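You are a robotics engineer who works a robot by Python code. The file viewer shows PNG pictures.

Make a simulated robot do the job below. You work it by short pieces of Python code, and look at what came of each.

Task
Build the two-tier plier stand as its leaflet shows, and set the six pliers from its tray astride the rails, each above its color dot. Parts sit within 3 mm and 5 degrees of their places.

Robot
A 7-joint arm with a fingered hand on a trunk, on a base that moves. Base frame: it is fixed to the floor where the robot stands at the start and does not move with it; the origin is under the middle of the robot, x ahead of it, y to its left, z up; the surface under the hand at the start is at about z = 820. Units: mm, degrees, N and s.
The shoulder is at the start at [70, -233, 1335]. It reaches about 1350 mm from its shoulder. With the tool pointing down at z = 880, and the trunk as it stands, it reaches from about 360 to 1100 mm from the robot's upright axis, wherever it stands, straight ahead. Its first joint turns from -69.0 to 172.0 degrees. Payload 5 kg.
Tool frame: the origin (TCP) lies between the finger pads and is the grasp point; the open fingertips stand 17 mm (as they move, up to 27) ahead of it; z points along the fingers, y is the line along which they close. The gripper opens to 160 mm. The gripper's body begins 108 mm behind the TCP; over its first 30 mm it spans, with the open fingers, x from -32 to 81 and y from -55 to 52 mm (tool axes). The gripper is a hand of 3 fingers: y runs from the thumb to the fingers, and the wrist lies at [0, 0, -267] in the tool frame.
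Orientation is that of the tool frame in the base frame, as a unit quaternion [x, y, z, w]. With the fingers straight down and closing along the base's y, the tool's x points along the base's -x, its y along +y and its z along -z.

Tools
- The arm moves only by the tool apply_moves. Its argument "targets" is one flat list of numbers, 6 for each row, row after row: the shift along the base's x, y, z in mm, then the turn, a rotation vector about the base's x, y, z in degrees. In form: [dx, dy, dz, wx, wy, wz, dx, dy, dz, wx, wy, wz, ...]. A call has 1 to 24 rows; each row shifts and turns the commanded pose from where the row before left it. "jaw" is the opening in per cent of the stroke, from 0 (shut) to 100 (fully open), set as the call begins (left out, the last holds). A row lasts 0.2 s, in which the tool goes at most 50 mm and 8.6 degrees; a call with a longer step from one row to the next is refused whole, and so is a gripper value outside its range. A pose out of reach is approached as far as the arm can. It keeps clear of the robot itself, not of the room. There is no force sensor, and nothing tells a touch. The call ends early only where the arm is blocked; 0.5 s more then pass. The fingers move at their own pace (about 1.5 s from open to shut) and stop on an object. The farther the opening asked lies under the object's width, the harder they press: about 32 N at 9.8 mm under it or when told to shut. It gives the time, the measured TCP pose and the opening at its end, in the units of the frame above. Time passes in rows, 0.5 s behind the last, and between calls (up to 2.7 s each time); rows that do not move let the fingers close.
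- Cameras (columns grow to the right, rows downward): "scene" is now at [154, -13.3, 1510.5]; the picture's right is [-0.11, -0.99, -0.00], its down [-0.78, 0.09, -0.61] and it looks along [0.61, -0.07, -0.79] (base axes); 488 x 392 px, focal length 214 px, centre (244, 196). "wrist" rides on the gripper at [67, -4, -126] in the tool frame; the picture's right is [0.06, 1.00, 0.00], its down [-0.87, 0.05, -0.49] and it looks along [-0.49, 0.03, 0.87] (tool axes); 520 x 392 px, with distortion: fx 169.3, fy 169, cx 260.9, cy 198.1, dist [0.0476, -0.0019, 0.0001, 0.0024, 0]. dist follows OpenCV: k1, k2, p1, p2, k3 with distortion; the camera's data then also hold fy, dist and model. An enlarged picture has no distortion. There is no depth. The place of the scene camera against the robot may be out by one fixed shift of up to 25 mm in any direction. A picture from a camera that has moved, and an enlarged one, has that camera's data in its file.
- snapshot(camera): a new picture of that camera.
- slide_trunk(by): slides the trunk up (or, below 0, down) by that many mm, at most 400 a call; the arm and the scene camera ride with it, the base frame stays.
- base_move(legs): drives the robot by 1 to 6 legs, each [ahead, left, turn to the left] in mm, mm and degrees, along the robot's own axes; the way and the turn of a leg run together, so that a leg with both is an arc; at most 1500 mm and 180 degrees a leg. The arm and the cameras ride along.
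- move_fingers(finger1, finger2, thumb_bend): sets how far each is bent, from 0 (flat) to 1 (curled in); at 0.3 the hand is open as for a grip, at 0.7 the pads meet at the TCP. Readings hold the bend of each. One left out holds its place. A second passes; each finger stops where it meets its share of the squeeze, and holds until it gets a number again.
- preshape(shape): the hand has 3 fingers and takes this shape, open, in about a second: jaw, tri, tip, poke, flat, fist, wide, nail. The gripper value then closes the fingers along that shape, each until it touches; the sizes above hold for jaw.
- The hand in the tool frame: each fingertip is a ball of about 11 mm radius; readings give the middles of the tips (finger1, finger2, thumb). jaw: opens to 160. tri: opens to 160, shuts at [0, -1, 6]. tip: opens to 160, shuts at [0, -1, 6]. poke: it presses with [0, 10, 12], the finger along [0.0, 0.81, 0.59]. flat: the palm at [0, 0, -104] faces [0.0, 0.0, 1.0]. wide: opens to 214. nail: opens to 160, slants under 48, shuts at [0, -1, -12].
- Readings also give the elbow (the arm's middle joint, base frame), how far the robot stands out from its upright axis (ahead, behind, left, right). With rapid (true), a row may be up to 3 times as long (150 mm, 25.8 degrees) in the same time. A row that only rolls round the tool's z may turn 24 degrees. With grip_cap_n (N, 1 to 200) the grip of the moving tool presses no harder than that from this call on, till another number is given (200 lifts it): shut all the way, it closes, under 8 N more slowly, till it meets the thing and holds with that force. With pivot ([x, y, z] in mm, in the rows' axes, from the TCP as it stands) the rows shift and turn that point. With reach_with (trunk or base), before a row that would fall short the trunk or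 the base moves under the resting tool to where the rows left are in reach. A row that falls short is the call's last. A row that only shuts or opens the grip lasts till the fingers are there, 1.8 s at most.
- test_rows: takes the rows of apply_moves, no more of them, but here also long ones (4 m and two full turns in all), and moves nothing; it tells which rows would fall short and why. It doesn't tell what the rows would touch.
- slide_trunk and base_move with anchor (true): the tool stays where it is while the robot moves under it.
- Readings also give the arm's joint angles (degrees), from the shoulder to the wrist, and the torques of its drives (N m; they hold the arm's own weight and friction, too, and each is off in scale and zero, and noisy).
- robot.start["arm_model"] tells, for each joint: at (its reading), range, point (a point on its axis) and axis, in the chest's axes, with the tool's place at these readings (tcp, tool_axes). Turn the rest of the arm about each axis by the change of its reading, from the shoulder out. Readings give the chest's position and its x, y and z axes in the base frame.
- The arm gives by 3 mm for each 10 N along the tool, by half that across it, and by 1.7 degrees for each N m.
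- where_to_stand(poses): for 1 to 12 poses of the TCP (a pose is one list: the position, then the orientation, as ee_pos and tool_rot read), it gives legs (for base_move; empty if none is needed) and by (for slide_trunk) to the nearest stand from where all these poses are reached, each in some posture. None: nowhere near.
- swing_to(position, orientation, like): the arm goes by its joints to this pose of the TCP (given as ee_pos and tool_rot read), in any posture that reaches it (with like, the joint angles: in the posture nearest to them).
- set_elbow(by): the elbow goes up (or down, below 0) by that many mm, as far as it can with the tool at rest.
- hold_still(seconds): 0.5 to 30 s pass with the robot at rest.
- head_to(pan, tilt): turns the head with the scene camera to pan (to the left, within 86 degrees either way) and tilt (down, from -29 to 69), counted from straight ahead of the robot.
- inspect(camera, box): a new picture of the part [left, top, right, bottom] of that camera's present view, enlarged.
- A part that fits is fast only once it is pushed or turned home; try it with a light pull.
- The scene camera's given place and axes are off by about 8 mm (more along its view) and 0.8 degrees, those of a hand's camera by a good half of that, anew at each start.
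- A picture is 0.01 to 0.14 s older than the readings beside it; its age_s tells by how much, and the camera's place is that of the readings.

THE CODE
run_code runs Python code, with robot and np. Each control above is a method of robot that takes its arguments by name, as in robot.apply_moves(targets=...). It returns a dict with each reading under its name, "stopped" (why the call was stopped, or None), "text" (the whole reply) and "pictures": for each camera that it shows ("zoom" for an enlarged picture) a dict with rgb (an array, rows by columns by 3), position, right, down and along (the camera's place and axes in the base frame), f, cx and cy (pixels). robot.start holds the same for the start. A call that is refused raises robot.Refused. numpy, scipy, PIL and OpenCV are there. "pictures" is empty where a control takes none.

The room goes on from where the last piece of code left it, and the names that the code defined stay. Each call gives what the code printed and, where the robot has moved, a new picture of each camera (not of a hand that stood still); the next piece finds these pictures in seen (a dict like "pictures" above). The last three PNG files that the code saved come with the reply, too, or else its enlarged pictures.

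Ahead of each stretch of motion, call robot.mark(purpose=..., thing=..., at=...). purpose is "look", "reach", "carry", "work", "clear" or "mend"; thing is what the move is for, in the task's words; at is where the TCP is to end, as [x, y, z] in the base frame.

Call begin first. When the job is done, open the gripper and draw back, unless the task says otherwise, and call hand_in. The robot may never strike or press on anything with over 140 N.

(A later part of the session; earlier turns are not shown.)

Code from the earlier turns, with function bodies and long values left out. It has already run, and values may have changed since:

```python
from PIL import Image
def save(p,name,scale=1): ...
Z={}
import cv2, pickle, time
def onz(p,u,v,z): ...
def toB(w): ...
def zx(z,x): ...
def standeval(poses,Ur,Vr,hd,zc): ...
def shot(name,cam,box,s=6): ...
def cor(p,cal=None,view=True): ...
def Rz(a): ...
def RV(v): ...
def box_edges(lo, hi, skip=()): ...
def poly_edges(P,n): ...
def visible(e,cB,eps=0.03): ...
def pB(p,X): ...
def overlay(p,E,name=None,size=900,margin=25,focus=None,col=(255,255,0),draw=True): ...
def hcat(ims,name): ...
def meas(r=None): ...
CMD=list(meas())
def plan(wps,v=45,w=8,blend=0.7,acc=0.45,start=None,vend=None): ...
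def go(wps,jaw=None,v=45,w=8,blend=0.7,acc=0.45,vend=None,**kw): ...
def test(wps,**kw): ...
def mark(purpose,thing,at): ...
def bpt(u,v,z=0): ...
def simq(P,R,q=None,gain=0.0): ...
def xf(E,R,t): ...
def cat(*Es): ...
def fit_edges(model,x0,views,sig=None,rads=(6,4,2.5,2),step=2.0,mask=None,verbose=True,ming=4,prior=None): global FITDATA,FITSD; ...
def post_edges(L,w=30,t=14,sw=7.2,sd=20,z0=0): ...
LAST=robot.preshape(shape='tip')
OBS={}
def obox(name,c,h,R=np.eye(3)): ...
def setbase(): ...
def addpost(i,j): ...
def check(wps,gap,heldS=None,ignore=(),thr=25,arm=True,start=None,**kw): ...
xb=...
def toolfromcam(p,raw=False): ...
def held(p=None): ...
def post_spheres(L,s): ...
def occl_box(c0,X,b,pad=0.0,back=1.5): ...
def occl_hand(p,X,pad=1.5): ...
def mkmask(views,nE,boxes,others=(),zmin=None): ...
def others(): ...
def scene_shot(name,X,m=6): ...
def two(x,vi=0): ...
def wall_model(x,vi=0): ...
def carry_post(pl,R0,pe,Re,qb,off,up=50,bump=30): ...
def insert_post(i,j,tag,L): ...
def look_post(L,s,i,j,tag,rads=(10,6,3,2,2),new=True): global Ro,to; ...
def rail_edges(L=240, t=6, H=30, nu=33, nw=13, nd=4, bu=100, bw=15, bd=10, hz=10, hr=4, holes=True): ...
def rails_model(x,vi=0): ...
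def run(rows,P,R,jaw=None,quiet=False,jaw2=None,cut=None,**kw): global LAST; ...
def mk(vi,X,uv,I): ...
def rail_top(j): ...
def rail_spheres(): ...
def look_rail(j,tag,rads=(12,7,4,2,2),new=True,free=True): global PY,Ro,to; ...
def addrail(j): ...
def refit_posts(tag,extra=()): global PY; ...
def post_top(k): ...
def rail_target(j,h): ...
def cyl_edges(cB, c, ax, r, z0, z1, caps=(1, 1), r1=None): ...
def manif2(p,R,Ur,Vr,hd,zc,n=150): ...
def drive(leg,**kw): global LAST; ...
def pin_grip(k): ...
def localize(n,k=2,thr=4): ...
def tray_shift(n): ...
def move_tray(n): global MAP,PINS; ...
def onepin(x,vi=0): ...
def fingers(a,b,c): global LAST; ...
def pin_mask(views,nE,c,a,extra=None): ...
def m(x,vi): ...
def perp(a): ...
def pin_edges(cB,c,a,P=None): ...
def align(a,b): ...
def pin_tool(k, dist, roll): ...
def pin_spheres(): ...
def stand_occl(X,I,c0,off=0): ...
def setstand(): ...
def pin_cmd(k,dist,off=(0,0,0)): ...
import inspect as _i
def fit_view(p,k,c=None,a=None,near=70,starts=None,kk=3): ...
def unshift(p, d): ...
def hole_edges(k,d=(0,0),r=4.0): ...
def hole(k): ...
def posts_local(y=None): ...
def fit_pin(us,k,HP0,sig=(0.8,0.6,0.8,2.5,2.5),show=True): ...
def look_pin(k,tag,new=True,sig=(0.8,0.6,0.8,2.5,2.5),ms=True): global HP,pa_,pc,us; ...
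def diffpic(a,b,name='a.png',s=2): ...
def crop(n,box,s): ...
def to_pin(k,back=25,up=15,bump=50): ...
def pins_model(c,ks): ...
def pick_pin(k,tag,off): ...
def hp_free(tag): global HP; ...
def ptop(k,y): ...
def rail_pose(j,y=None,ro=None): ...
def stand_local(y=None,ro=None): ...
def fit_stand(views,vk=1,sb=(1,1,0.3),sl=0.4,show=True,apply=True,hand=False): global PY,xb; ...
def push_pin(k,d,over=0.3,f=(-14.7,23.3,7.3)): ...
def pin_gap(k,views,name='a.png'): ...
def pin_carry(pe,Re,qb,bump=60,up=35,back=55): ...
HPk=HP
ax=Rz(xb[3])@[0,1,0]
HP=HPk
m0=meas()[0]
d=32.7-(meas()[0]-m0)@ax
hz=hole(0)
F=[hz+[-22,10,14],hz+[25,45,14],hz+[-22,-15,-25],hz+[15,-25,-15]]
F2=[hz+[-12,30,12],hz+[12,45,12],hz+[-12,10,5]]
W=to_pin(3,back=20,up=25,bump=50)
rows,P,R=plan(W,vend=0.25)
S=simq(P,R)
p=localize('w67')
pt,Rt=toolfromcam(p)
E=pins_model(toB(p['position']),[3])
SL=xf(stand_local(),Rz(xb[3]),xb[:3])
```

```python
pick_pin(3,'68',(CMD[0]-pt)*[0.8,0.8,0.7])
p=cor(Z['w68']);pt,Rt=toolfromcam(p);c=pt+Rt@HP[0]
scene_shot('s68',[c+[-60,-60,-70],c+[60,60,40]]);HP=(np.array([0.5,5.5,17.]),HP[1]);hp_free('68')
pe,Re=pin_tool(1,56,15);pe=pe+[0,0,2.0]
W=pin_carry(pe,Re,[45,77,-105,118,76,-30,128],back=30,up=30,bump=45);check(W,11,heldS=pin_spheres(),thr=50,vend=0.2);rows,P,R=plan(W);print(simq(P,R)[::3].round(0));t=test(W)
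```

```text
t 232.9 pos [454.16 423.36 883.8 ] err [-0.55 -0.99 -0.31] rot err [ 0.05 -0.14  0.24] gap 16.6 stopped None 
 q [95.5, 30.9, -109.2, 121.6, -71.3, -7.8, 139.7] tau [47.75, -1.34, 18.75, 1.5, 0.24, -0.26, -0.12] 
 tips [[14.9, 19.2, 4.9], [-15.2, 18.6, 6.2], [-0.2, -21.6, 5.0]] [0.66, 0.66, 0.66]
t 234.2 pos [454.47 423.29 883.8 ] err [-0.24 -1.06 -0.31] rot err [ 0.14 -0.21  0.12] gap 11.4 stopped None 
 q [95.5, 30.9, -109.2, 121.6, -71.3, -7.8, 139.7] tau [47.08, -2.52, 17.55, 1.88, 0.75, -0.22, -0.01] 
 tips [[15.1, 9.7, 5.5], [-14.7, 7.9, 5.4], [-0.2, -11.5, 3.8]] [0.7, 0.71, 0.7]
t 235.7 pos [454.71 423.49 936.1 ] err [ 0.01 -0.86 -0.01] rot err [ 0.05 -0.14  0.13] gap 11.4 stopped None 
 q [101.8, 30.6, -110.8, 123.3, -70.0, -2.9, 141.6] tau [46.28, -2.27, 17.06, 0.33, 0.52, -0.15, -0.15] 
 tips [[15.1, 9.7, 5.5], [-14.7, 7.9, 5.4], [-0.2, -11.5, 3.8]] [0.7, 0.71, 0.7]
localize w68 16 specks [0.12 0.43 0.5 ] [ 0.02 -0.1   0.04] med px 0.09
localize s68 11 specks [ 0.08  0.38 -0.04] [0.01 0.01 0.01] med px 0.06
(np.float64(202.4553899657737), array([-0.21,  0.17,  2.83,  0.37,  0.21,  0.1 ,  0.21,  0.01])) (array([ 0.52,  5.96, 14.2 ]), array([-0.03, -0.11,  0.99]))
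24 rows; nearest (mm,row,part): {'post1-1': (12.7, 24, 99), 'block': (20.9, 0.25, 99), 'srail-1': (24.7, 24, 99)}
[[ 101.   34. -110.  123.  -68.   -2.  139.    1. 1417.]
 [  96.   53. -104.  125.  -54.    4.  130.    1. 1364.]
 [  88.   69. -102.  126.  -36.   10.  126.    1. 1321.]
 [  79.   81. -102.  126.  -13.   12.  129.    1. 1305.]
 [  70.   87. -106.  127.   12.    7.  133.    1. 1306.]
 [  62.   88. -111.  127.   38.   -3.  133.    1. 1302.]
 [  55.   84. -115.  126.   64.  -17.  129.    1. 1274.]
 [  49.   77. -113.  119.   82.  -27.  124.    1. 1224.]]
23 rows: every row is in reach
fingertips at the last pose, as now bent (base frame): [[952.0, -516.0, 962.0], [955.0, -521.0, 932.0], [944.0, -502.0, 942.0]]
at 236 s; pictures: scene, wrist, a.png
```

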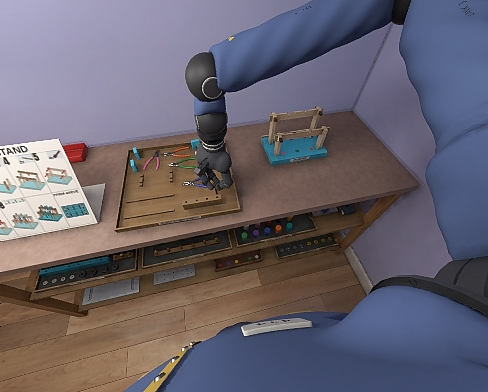

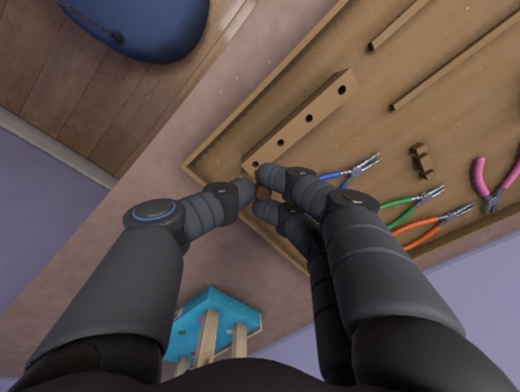

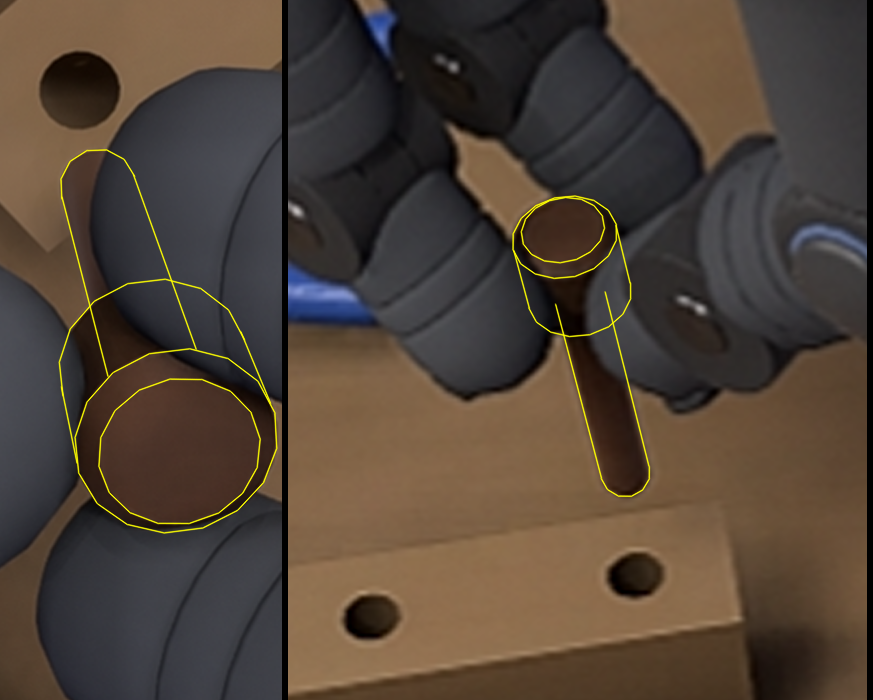

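```python
mark('carry','pin',pin_tool(1,9,15)[0])
go(W,vend=0.2)
look_pin(1,'69')
```

```text
t 241.1 pos [936.54 530.52 944.2 ] err [ 0.94  1.01 -0.14] rot err [-0.3  -0.1  -0.04] gap 11.3 stopped None 
 q [44.0, 77.2, -106.4, 118.5, 80.2, -26.8, 124.1] tau [19.94, 27.8, 13.62, 8.39, 2.97, 0.92, -0.15] 
 tips [[15.6, 8.3, 5.3], [-15.0, 13.5, 7.8], [0.2, -12.3, 4.9]] [0.71, 0.68, 0.7]
wrist [-0.36  0.24  0.13  0.05  0.07 -0.06] 693 0.35
scene [ 0.12 -1.16 -1.26  0.03 -0.02  0.02] 2525 0.25
(np.float64(158.667794652981), array([ 0.12,  1.62, -0.01,  5.8 ,  0.64]), [(99, 0.32), (195, 0.28)], array([0.05, 0.18, 0.08, 0.2 , 0.13]))
tip [  1.53 -10.59   4.48] shoulder [  2.08 -54.2    0.56] axis deg [-0.75  5.37] HP [ 0.44  5.92 15.82] [ 0.07 -0.1   0.99]
at 241 s; pictures: scene, wrist, a.png
```

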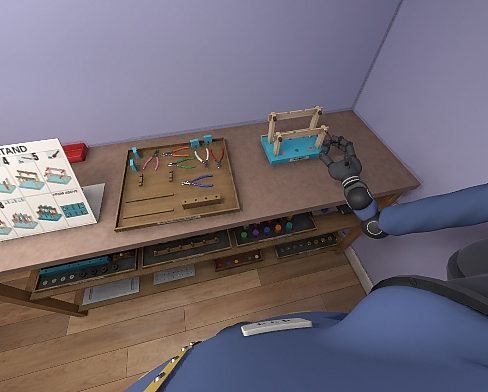

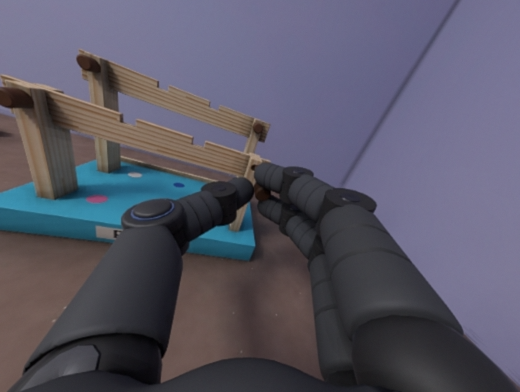

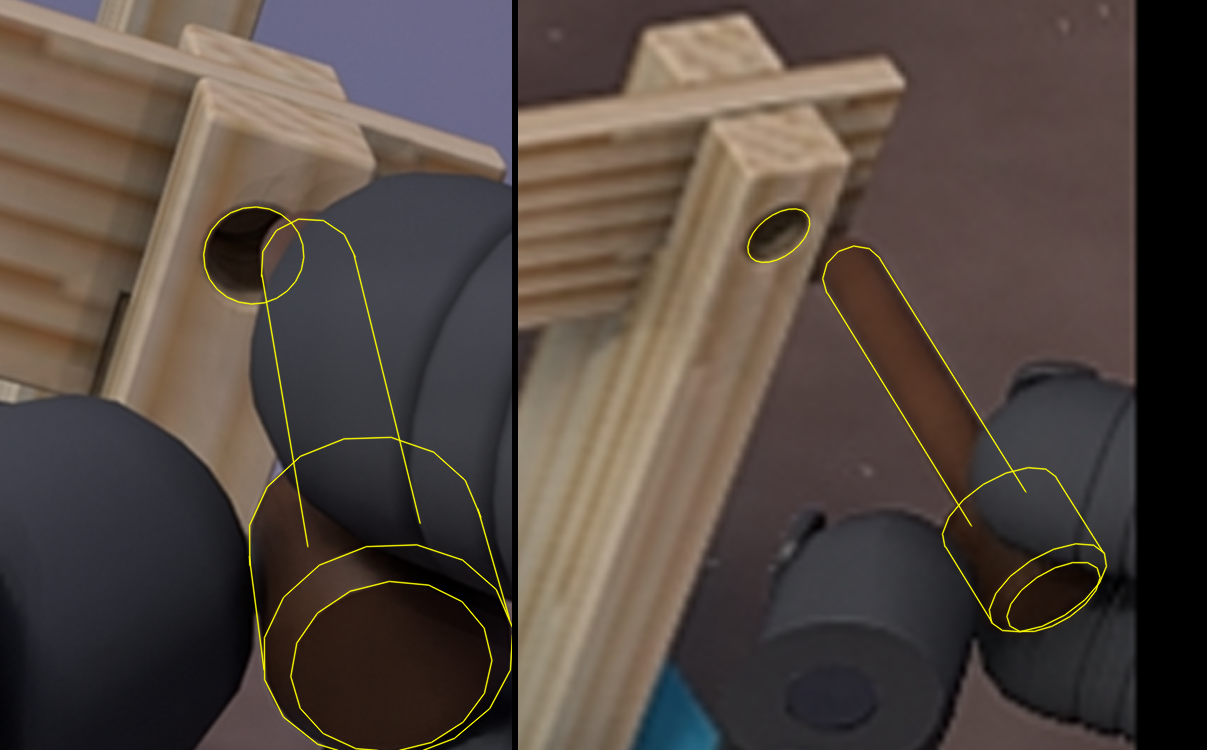

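```python
r=robot.snapshot(camera='wrist');print({k:r[k] for k in r if k in('time','bend','fingertips','finger_gap')},r['text'][:300])
HP0=HP;look_pin(1,'70')
```

```text
{} taken
wrist [-0.39  0.25  0.12  0.06  0.07 -0.07] 687 0.37
scene [ 0.17 -1.19 -1.21  0.03 -0.02  0.02] 2517 0.24
(np.float64(156.56457430840817), array([ 0.01,  0.33, -0.02,  0.64,  0.37]), [(99, 0.37), (191, 0.26)], array([0.05, 0.18, 0.08, 0.1 , 0.07]))
tip [  1.28 -10.32   4.93] shoulder [  2.1  -53.88   0.55] axis deg [-1.13  6.  ] HP [ 0.41  5.89 16.15] [ 0.08 -0.1   0.99]
at 241 s; pictures: a.png
```

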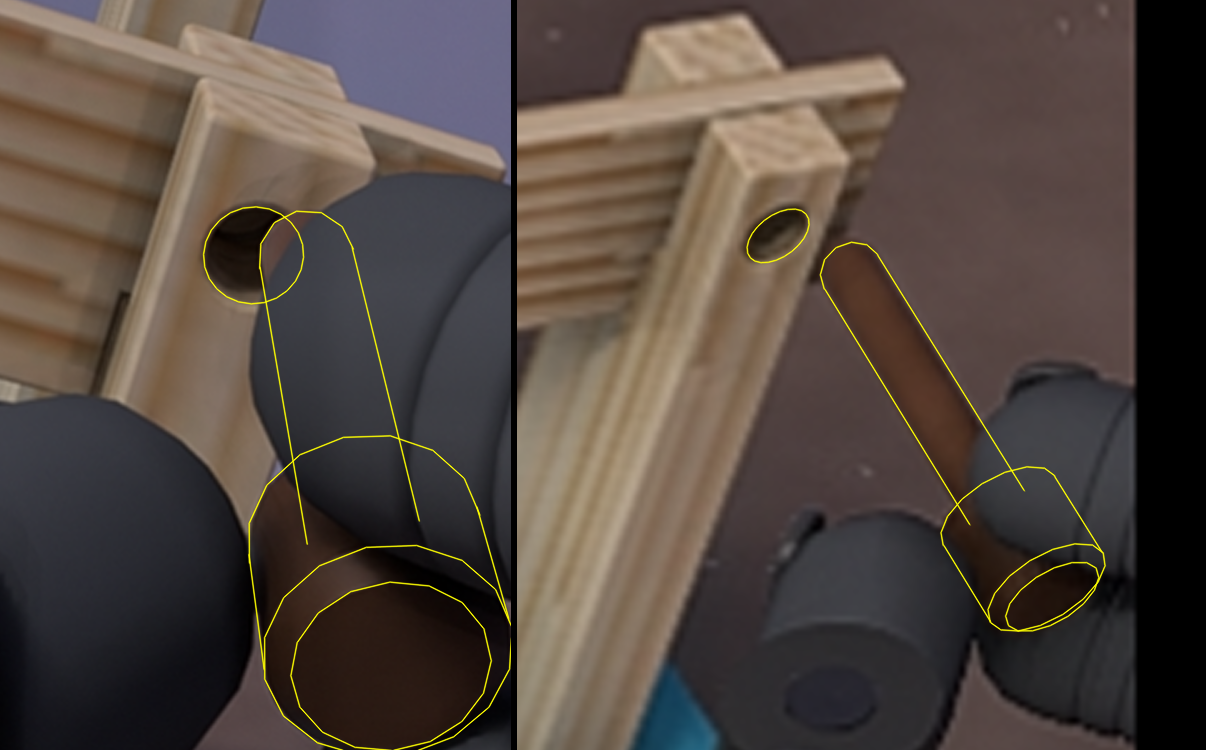

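```python
mark('work','pin',pin_cmd(1,3)[0])
p0,R0=pin_cmd(1,47.5,np.array([0,0,0.2]))
go([(p0,R0)],v=6,w=3.5)
look_pin(1,'71')
```

```text
t 242.2 pos [934.99 535.97 943.4 ] err [ 1.89 -0.   -2.22] rot err [-0.08 -0.16  0.09] gap 11.3 stopped None 
 q [45.9, 79.2, -105.2, 121.4, 73.6, -32.9, 124.8] tau [20.1, 27.6, 12.32, 9.01, 2.98, 0.83, 0.01] 
 tips [[15.6, 8.3, 5.3], [-15.0, 13.5, 7.8], [0.2, -12.3, 4.9]] [0.71, 0.68, 0.69]
wrist [-0.15  0.32 -0.12 -0.01  0.07  0.09] 639 0.38
scene [ 0.21 -1.24 -1.02  0.03 -0.01  0.02] 2487 0.24
(np.float64(164.172982712518), array([-0.09, -0.03, -0.03, -0.19, -0.  ]), [(105, 0.43), (194, 0.23)], array([0.05, 0.17, 0.09, 0.09, 0.06]))
tip [-0.26 -3.26 -0.47] shoulder [ -0.3  -47.06  -0.53] axis deg [0.05 0.07] HP [ 0.4   5.8  16.11] [ 0.08 -0.1   0.99]
at 242 s; pictures: scene, wrist, a.png
```

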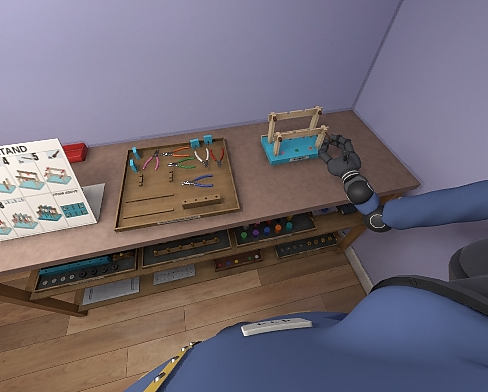

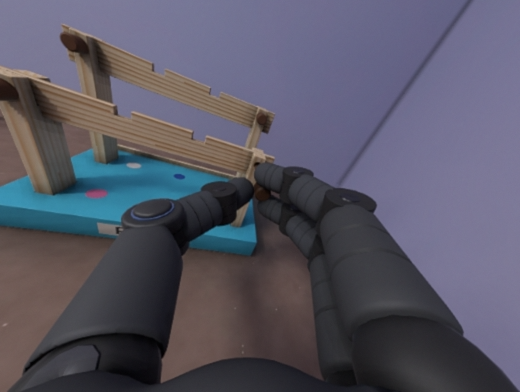

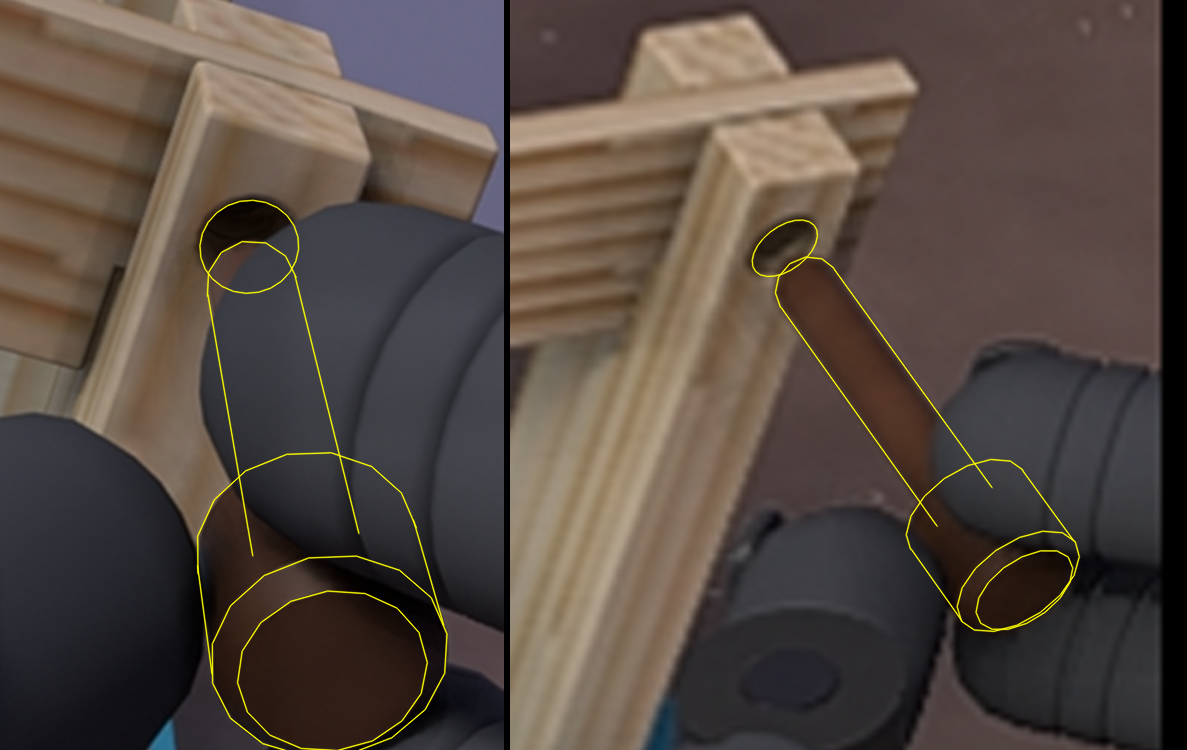

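```python
ax=Rz(xb[3])@[0,1,0];m0=meas()[0];HPk=HP
go([(CMD[0]+ax*15+[0.7,0,0.2],CMD[1])],v=5)
look_pin(1,'72',sig=(0.5,0.5,0.5,0.7,0.7));print(meas()[0]-m0)
```

```text
t 243.4 pos [934.34 550.77 946.3 ] err [ 0.75 -0.2   0.48] rot err [-0.08 -0.16  0.09] gap 11.3 stopped None 
 q [46.6, 78.8, -104.3, 120.3, 71.6, -33.6, 126.1] tau [20.44, 26.83, 12.98, 8.58, 2.81, 0.97, 0.01] 
 tips [[15.5, 9.4, 6.0], [-15.0, 13.5, 7.8], [0.2, -12.3, 4.9]] [0.71, 0.68, 0.69]
wrist [-0.7   0.35  0.23  0.    0.11  0.07] 644 0.42
scene [ 0.08 -1.12 -1.2   0.03 -0.02  0.02] 2414 0.23
(np.float64(136.01732413534995), array([-0.02, -0.32,  0.03, -0.81, -0.49]), [(95, 0.38), (169, 0.24)], array([0.06, 0.18, 0.1 , 0.22, 0.18]))
tip [-0.4  10.48  0.11] shoulder [ -0.75 -33.32   0.66] axis deg [ 0.48 -0.76] HP [ 0.4   5.82 15.79] [ 0.06 -0.1   0.99]
[-0.66 14.8   2.9 ]
at 243 s; pictures: scene, wrist, a.png
```

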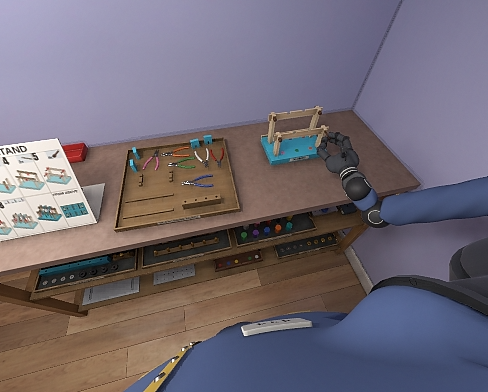

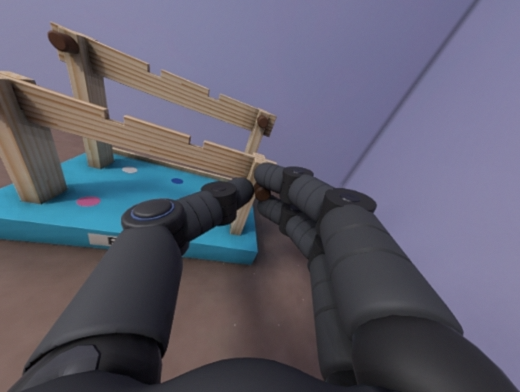

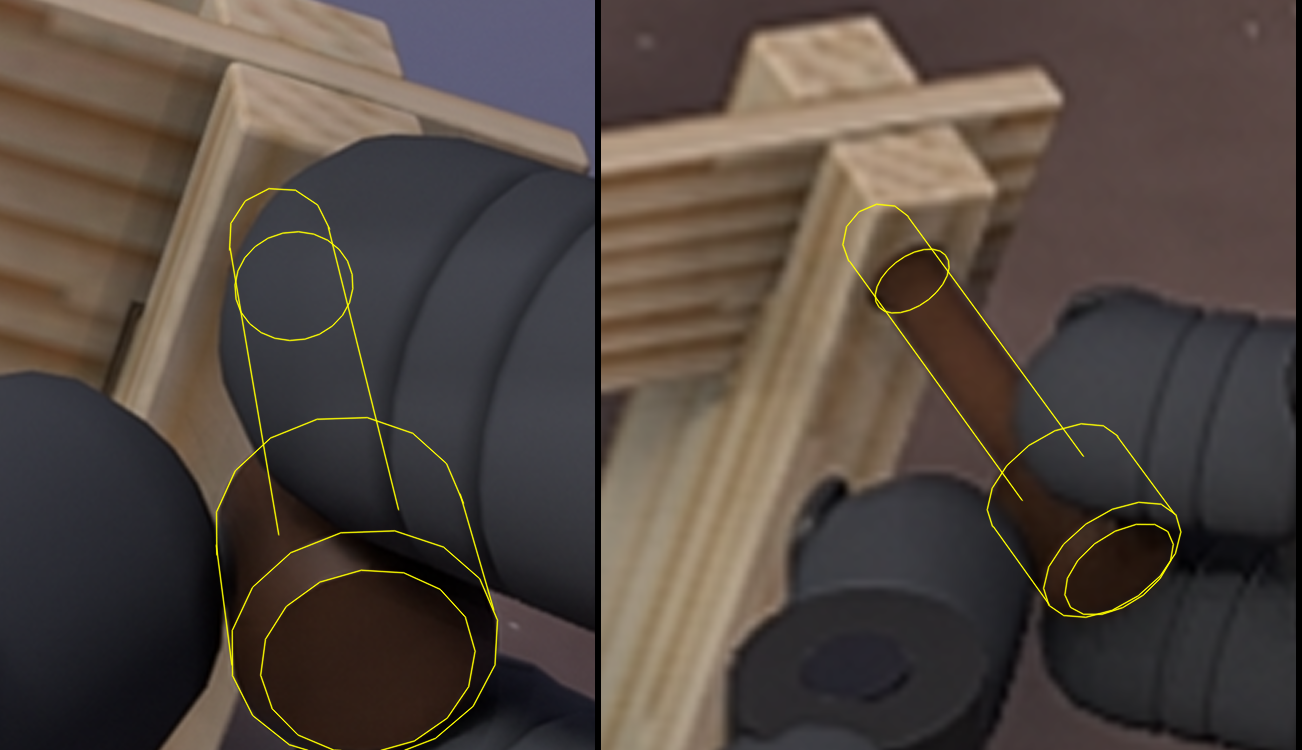

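```python
HP=HPk;m0=meas()[0]
go([(CMD[0]+ax*25+[0.6,0,-0.5],CMD[1])],v=6,vend=0.3)
d=32.8-(meas()[0]-m0)@ax;print('gap',d)
r1=push_pin(1,d,over=0.3)
SL=xf(stand_local(),Rz(xb[3]),xb[:3]);scene_shot('s73',np.r_[SL[:,0],[hole(1)+[30,-40,0]]]);hz=hole(1)
F=[hz+[-22,10,14],hz+[25,45,14],hz+[-22,-15,-25],hz+[15,-25,-15]]
hcat([overlay(cor(Z[n]),SL,None,650,focus=F,margin=8) for n in['s71','s73']],'a.png');pin_gap(1,[cor(Z['s73'])],'b.png');
```

```text
t 245.0 pos [934.09 576.04 944.4 ] err [ 0.26  0.07 -0.92] rot err [-0.08 -0.16  0.09] gap 11.3 stopped None 
 q [47.6, 77.9, -102.8, 118.1, 68.5, -34.6, 128.2] tau [22.01, 27.34, 13.55, 8.8, 2.78, 0.98, -0.14] 
 tips [[15.5, 9.4, 6.0], [-15.0, 13.5, 7.8], [0.2, -12.3, 4.9]] [0.71, 0.68, 0.69]
gap 7.528740070931256
back 14.806127865773544 lat [-19.63  -0.28   9.47]
t 248.2 pos [914.21 569.12 955.1 ] err [-0.1   0.41  0.31] rot err [-0.08 -0.16  0.09] gap 23.4 stopped None 
 q [46.7, 77.2, -101.7, 120.5, 70.3, -35.8, 124.6] tau [18.91, 26.54, 14.07, 10.24, 2.86, 1.25, -0.09] 
 tips [[14.7, 21.5, 7.0], [-14.3, 24.3, 6.2], [-0.2, -23.7, 4.8]] [0.64, 0.64, 0.64]
pin 1 gap -0.74 +- 0.26 [-0.14 -0.12  0.08  0.23 -0.29] [(72, 0.26)]
at 248 s; pictures: scene, wrist, a.png, b.png
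```

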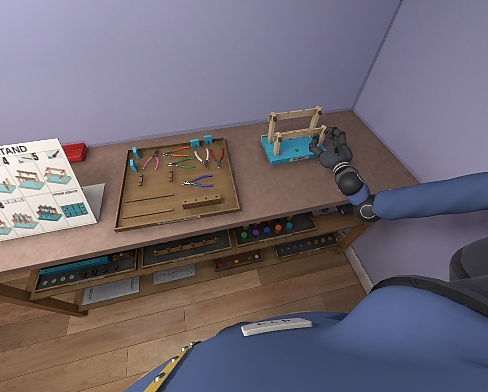

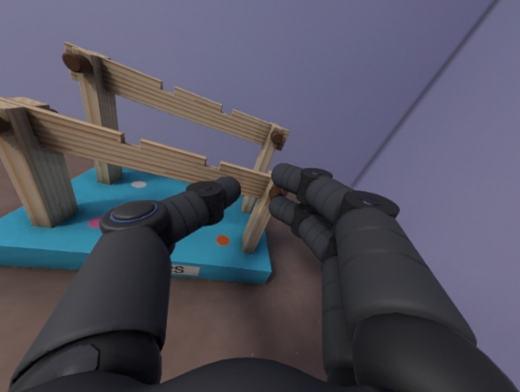

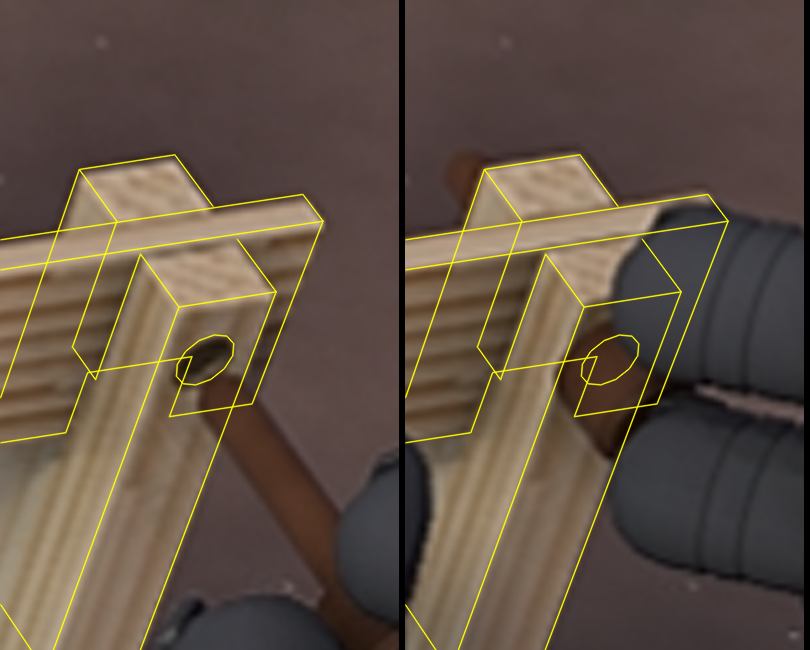

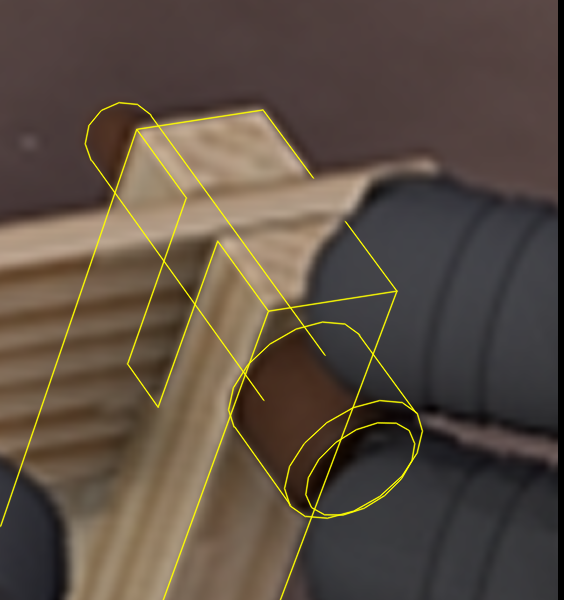

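```python
obox('spin1',hole(1)+Rz(xb[3])@[0,15,0],[7,29,7],Rz(xb[3]))
scene_shot('t74',[[90,480,825],[540,480,825],[90,790,880],[540,790,880]],m=8);q=localize('t74');save(q,'a.png',2) if False else Image.fromarray(cv2.resize(q['rgb'],None,fx=2,fy=2,interpolation=cv2.INTER_CUBIC)).save('a.png')
print({k:v for k,v in OBS.items() if k.startswith('div')});print(list(Z))
```

```text
localize t74 27 specks [ 0.09  0.35 -0.04] [0.01 0.   0.01] med px 0.09
{'div1': (array([136.1 , 659.64, 850.  ]), array([ 7., 18., 26.]), array([[ 1.  ,  0.01,  0.  ],
       [-0.01,  1.  ,  0.  ],
       [ 0.  ,  0.  ,  1.  ]])), 'div2': (array([140.96, 735.59, 850.  ]), array([ 9., 18., 26.]), array([[ 1.  ,  0.01,  0.  ],
       [-0.01,  1.  ,  0.  ],
       [ 0.  ,  0.  ,  1.  ]])), 'div3': (array([401.08, 744.62, 850.  ]), array([18., 10., 26.]), array([[ 1.  ,  0.01,  0.  ],
       [-0.01,  1.  ,  0.  ],
       [ 0.  ,  0.  ,  1.  ]])), 'div4': (array([462.28, 761.93, 850.  ]), array([18.,  7., 26.]), array([[ 1.  ,  0.01,  0.  ],
       [-0.01,  1.  ,  0.  ],
       [ 0.  ,  0.  ,  1.  ]]))}
['h48_full', 'h48_a', 'h48_b', 'h48_c', 'h48_d', 'start_scene', 'start_wrist', 'w0_a', 'w0_b', 'w0_c', 's1', 'w1', 'leaf', 's1hand', 'w1all', 's2t', 's2b', 'w2', 's2h', 's2m', 'w3', 's3', 'w4', 's4', 'sr', 'w5', 's5', 'w6', 's6', 'w7', 's7', 'w8', 's8', 'w9', 's9', 'w10', 's10', 'w11', 's11', 'w12', 's12', 'w13', 's13', 'w14', 's14', 'w15', 's15', 'w16', 's16', 's16t', 'w17', 'w18', 's18', 'w19', 's19', 'w20', 's20', 'w21', 's21', 'w22', 's22', 'w23', 's23', 'w24', 's24', 'w25', 's25', 'w26', 's26', 'w27', 's27', 's27t', 'w28', 's28', 'w29', 's29', 's29b', 'w30', 's30', 'w31', 's31', 'w32', 's32', 'w33', 's33', 'w34', 's34', 'w35', 's35', 'w36', 's36', 'w37', 's37', 'w38', 's38', 's38t', 'w39', 's39',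 'w40', 's40', 'w41', 's41', 'w42', 'w43', 'w44', 's44', 'w45', 'w46', 's46', 'w47', 's47', 'w48', 's48', 'w49', 's49', 's50', 'w50', 's51', 'w51', 's52', 'w52', 's53', 'w53', 's54', 'w55', 's55', 'w56g', 'w56', 's56', 'w57', 's57', 'w58', 's58', 's59', 's60', 'w61', 's61', 'w62g', 'w62', 's62', 'w63', 's63', 'w64', 's64', 's65', 's66', 'w67', 's67', 'w68g', 'w68', 's68', 'w69', 's69', 'w70', 's70', 'w71', 's71', 'w72', 's72', 's73', 't74']
at 248 s; pictures: a.png
```

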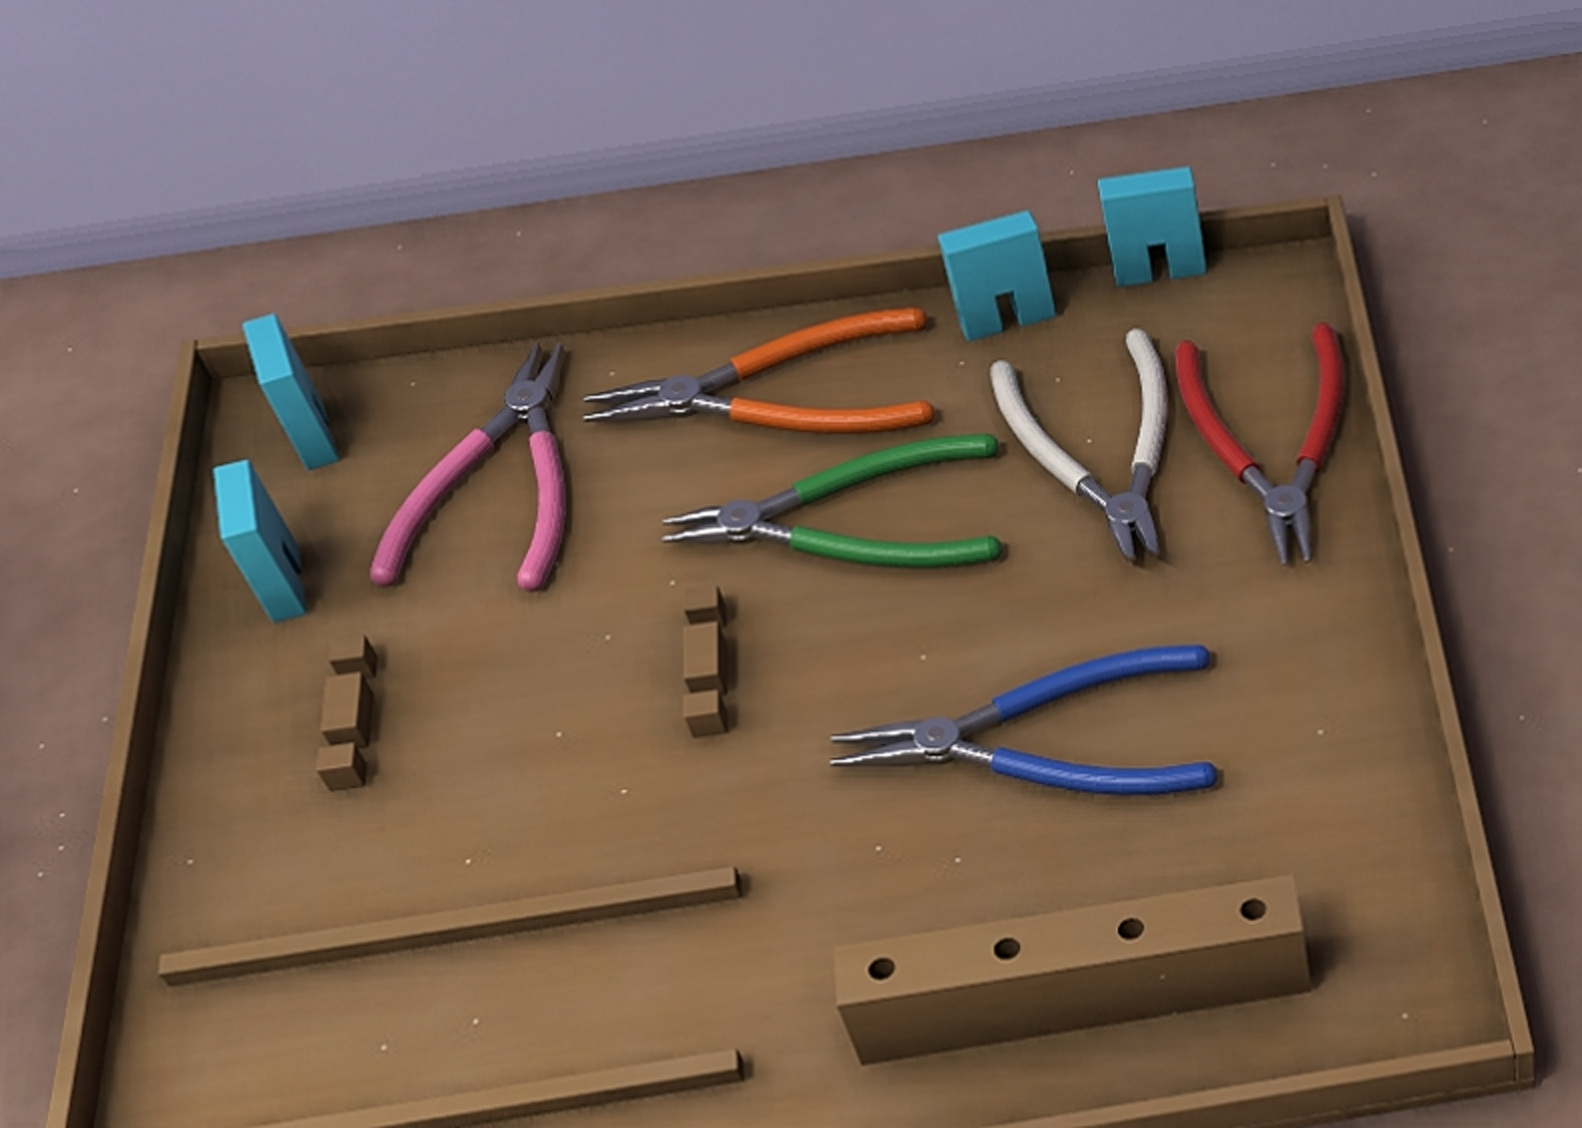

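```python
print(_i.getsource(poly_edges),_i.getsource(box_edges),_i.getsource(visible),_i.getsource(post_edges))
q=cor(Z['t74'])
def P2(u,v,z): return toB(onz(q,np.array([[(u+.5)/2-.5,(v+.5)/2-.5]]),z))[0] if True else None
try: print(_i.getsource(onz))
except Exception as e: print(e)
```

```text
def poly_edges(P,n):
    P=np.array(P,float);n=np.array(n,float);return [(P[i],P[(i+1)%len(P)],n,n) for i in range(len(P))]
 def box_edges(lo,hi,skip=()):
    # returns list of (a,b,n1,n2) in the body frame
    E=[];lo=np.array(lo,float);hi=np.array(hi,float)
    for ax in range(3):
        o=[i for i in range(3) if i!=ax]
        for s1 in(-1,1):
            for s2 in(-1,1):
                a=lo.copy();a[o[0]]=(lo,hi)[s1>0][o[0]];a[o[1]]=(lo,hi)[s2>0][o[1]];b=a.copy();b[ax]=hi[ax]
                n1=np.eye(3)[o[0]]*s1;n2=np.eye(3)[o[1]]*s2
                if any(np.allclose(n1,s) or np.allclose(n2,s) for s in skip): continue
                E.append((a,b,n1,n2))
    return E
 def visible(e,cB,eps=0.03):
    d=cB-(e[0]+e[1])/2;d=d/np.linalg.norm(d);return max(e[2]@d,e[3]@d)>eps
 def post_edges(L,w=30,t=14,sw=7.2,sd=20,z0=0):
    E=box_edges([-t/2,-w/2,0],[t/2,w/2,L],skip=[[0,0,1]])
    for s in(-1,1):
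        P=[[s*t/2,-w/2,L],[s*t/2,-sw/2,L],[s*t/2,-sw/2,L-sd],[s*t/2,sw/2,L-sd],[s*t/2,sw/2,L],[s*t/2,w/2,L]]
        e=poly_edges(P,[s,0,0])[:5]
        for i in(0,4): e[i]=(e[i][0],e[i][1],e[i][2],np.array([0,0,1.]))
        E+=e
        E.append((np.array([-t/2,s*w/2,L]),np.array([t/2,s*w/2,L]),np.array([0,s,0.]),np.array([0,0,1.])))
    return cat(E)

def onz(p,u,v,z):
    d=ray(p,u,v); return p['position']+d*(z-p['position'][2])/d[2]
at 248 s; pictures: none, as the robot has not moved
```

```python
ZF=825.7
def P2(u,v,z): return toB(onz(q,(u+.5)/2-.5,(v+.5)/2-.5,z))
for a,b in [((968,340),(1056,317)),((1118,286),(1206,273)),((277,622),(305,613)),((309,470),(340,459))]: print(P2(*a,ZF),P2(*b,ZF))
def div_edges(W,T,H,sw,sh):
    # origin: middle of the top; x across the plate (thickness), y along its width
    P=np.array([[-W/2,0],[W/2,0],[W/2,-H],[sw/2,-H],[sw/2,-H+sh],[-sw/2,-H+sh],[-sw/2,-H],[-W/2,-H]]);E=[];n=len(P)
    N=[]
    for i in range(n):
        d=P[(i+1)%n]-P[i];d=d/np.linalg.norm(d);N.append(np.array([0,-d[1],d[0]]))
    for i in range(n):
        for s in(-1,1): E.append((np.r_[s*T/2,P[i]],np.r_[s*T/2,P[(i+1)%n]],np.array([s,0,0.]),N[i] if i in(0,1,7) else np.array([s,0,0.])))
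        if i in(0,1,2,7): E.append((np.r_[-T/2,P[i]],np.r_[T/2,P[i]],N[i],N[i-1]))
    return cat(E)
for H in(40,45,50):
    print(H,[P2(*u,ZF+H).round(1)[:2] for u in[(939,235),(1028,212),(1035,230),(947,253)]],[P2(*u,ZF+H).round(1)[:2] for u in[(214,468),(247,460),(253,533),(222,540)]])
```

```text
[382.24 745.93 825.7 ] [416.95 751.98 825.7 ]
[442.71 765.01 825.7 ] [477.78 765.36 825.7 ]
[131.42 649.84 825.7 ] [140.81 652.2  825.7 ]
[137.28 726.13 825.7 ] [148.17 729.69 825.7 ]
40 [array([380. , 760.4]), array([414.2, 766.7]), array([415.8, 755.6]), array([382.2, 749.4])] [array([123.1, 688.7]), array([134. , 690.4]), array([138.9, 653.1]), array([128.9, 651.9])]
45 [array([380.5, 754.1]), array([414.5, 760.4]), array([416.1, 749.4]), array([382.7, 743.1])] [array([125.6, 682.9]), array([136.5, 684.6]), array([141.4, 647.7]), array([131.4, 646.5])]
50 [array([381.1, 747.8]), array([414.7, 754. ]), array([416.4, 743.1]), array([383.2, 736.9])] [array([128.2, 677.2]), array([138.9, 678.8]), array([143.8, 642.2]), array([133.8, 641. ])]
at 248 s; pictures: none, as the robot has not moved
```

```python
D0=np.array([[133.2,668.0,7.],[139.8,745.0,13.],[398.6,754.5,100.],[460.0,771.0,91.]])
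def divs_model(x,vi=0): return cat(*[xf(div_edges(*x[:5]),Rz(x[7+3*i]),np.array([x[5+3*i],x[6+3*i],ZF+x[2]])) for i in range(4)])
x=fit_edges(divs_model,np.r_[35.5,11.5,43,7.5,16,D0.ravel()],[q],sig=[3,3,3,3,3]+[5,5,8]*4,rads=(10,6,3,2,2),ming=2.5,step=0.8)
E=divs_model(x);n=len(E)//4
hcat([overlay(q,E,None,700,focus=E[:2*n,0],margin=15),overlay(q,E,None,800,focus=E[2*n:,0],margin=15)],'a.png')
DV=x[:5].copy();DP=x[5:].reshape(4,3).copy()
Image.fromarray(cv2.resize(Z['leaf']['rgb'],None,fx=1.2,fy=1.2,interpolation=cv2.INTER_CUBIC)).save('b.png')
```

```text
x [ 36.    11.65  42.99   6.77  17.81 133.1  668.05   8.54 138.11 744.35  13.88 398.42 753.96  99.88 460.2  770.2   90.36] 
sd [0.06 0.04 0.08 0.12 0.18 0.05 0.12 0.13 0.06 0.14 0.13 0.04 0.11 0.36 0.06 0.11 0.42] 
 n/med [(1432, 0.16)]
at 248 s; pictures: a.png, b.png
```

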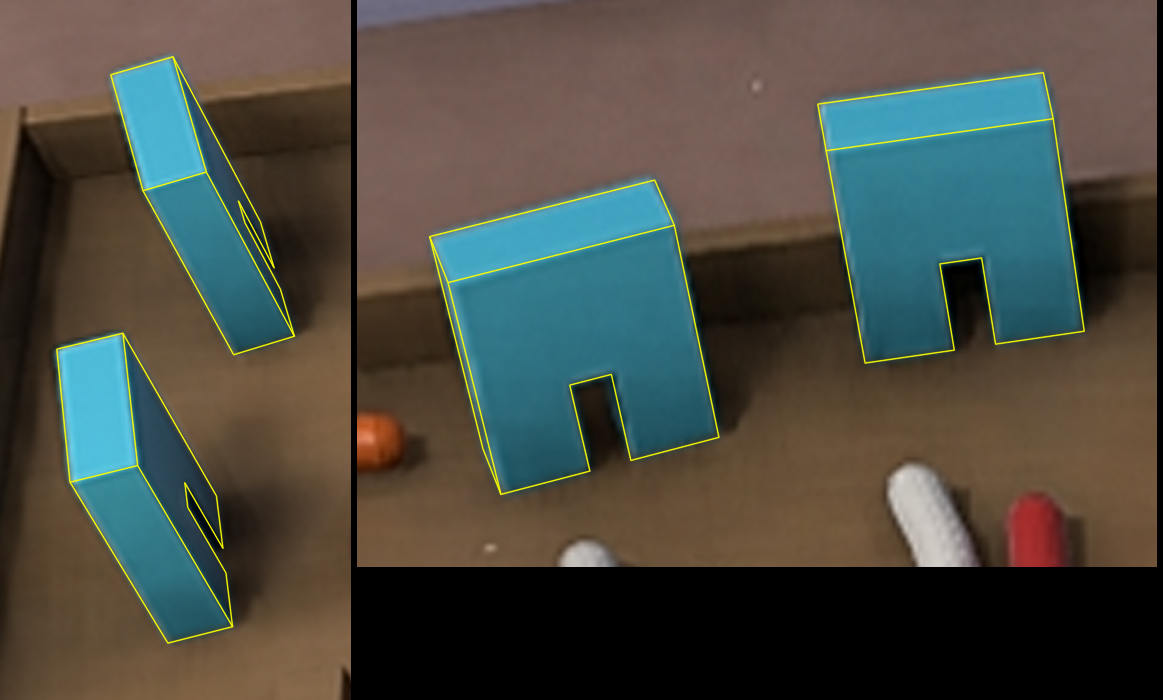

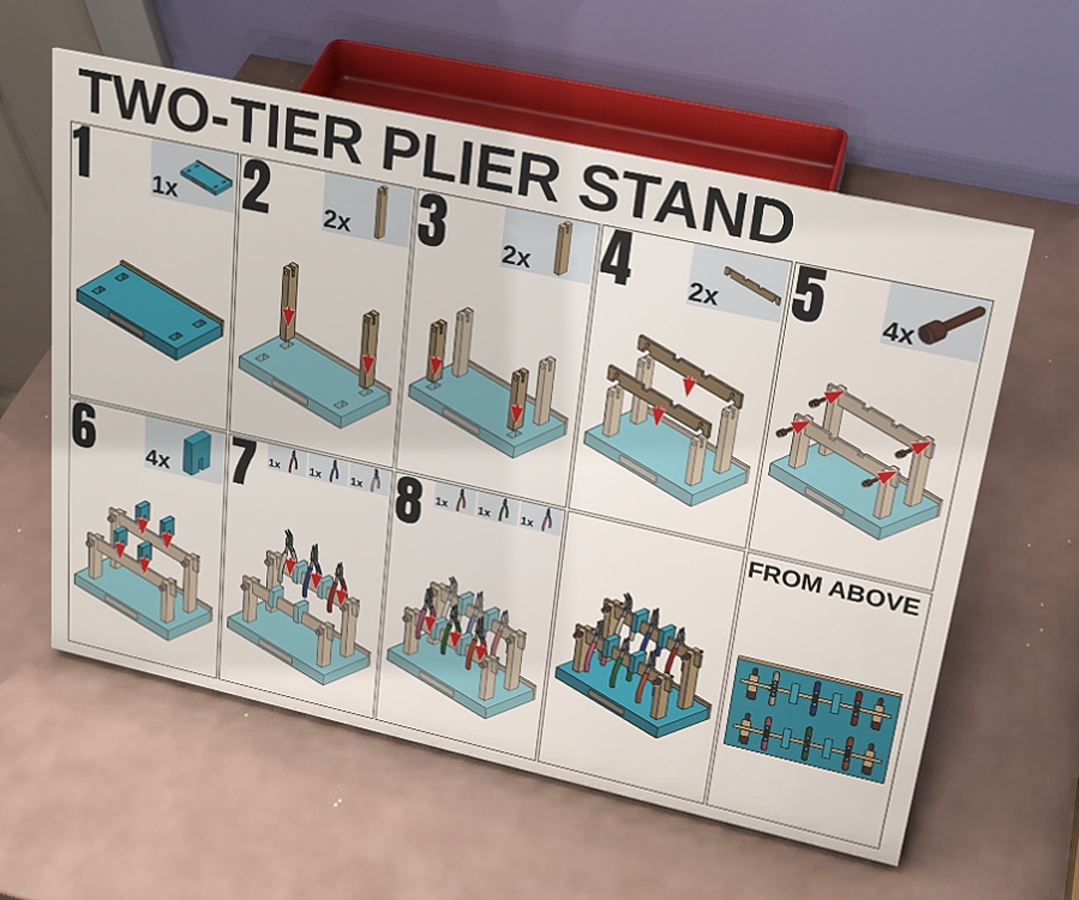

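```python
DH=DV[2];DT=12.0
for i in range(4): obox('div%d'%(i+1),[*DP[i,:2],ZF+DH/2],[6,18,DH/2],Rz(DP[i,2]))
GD=np.array([0,-0.3,5.6]);TD=-4.5
def div_tool(top,yaw,depth=6.0):
    R=Rz(yaw)@zx([0,0,-1],[0,-1,0])@RV([TD,0,0]);return np.array(top,float)-[0,0,depth]-R@GD,R
def div_pick(i): return div_tool([*DP[i,:2],ZF+DH],DP[i,2])
def div_home(i,j):
    c,R=rail_pose(j);Rb=Rz(xb[3]);return Rb@R,bpt(*(c+R@[i*33.3,0,-4+DH-DV[4]]))
poses={'D%d'%(i+1):div_pick(i) for i in range(4)}
for j in(1,-1):
    for i in(-1,1): poses['S%d%d'%(i,j)]=div_tool(div_home(i,j)[1],xb[3])
for st in [(445,-195,6,1330),(445,-100,6,1330),(445,-31,0,1330),(400,-31,0,1330),(350,-31,0,1330)]:
    m,qq=standeval(poses,*st);print(st,m.round(0))
m,qq=standeval(poses,445,-195,6,1330);print(qq.round(0))
print(meas(),LAST['joint angles'],LAST['stands out'] if 'stands out' in LAST else '',OBS['bench'],OBS['leaflet'])
```

```text
(445, -195, 6, 1330) [16.  6. 14. 14. 12. 11. 12. 11.]
(445, -100, 6, 1330) [19. 17. 16. 16. 11. 10. 11.  9.]
(445, -31, 0, 1330) [15. 13. 17. 17. 12. 11. 12. 11.]
(400, -31, 0, 1330) [19. 17. 17. 17. 11. 10. 11.  9.]
(350, -31, 0, 1330) [20. 19. 17. 16. 10.  9. 10. 22.]
[[  93.   -7. -114.   55.  -67.   18.   63.]
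 [  90.  -17. -124.   30.  -68.   33.   45.]
 [  95.    8. -121.   56.  -70.   24.  -43.]
 [  95.   12. -121.   57.  -70.   24.  -38.]
 [ 112.   48. -123.   84.  -72.   20.   40.]
 [ 112.   51. -125.   80.  -73.   21.   33.]
 [ 111.   56. -121.   97.  -72.   13.   46.]
 [ 112.   59. -123.   94.  -73.   14.   39.]]
(array([914.21, 569.12, 955.1 ]), array([[-0.26,  0.96,  0.11],
       [ 0.07, -0.09,  0.99],
       [ 0.96,  0.27, -0.05]])) [46.7, 77.2, -101.7, 120.5, 70.3, -35.8, 124.6] [741.0, 280.0, 280.0, 867.0] (array([400., 600., 800.]), array([900., 290.,  20.]), array([[1., 0., 0.],
       [0., 1., 0.],
       [0., 0., 1.]])) (array([-190.,  530.,  930.]), array([225., 120., 125.]), array([[1., 0., 0.],
       [0., 1., 0.],
       [0., 0., 1.]]))
at 248 s; pictures: none, as the robot has not moved
```

```python
q=cor(Z['t74'])
def orth(p,u0,u1,v0,v1,z,s=5,grid=10):
    U,V=np.meshgrid(np.arange(u0,u1,1/s)+.5/s,np.arange(v1,v0,-1/s)-.5/s);uv=pB(p,np.c_[U.ravel(),V.ravel(),np.full(U.size,z)]).astype(np.float32)
    im=cv2.remap(p['rgb'],uv[:,0].reshape(U.shape),uv[:,1].reshape(U.shape),cv2.INTER_CUBIC)
    if grid:
        for u in range(int(np.ceil(u0/grid)*grid),int(u1),grid):
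            for v in range(int(np.ceil(v0/grid)*grid),int(v1),grid):
                cv2.circle(im,(int((u-u0)*s),int((v1-v)*s)),1,(255,255,0),-1)
                if v==int(np.ceil(v0/grid)*grid) and u%20==0: cv2.putText(im,str(u),(int((u-u0)*s)-12,im.shape[0]-3),0,0.4,(255,255,255),1)
                if u==int(np.ceil(u0/grid)*grid) and v%20==0: cv2.putText(im,str(v),(2,int((v1-v)*s)+4),0,0.4,(255,255,255),1)
    return im
Image.fromarray(orth(q,145,395,615,785,830.5,6)).save('a.png');Image.fromarray(orth(q,305,535,495,735,830.5,5)).save('b.png')
```

```text
at 248 s; pictures: a.png, b.png
```

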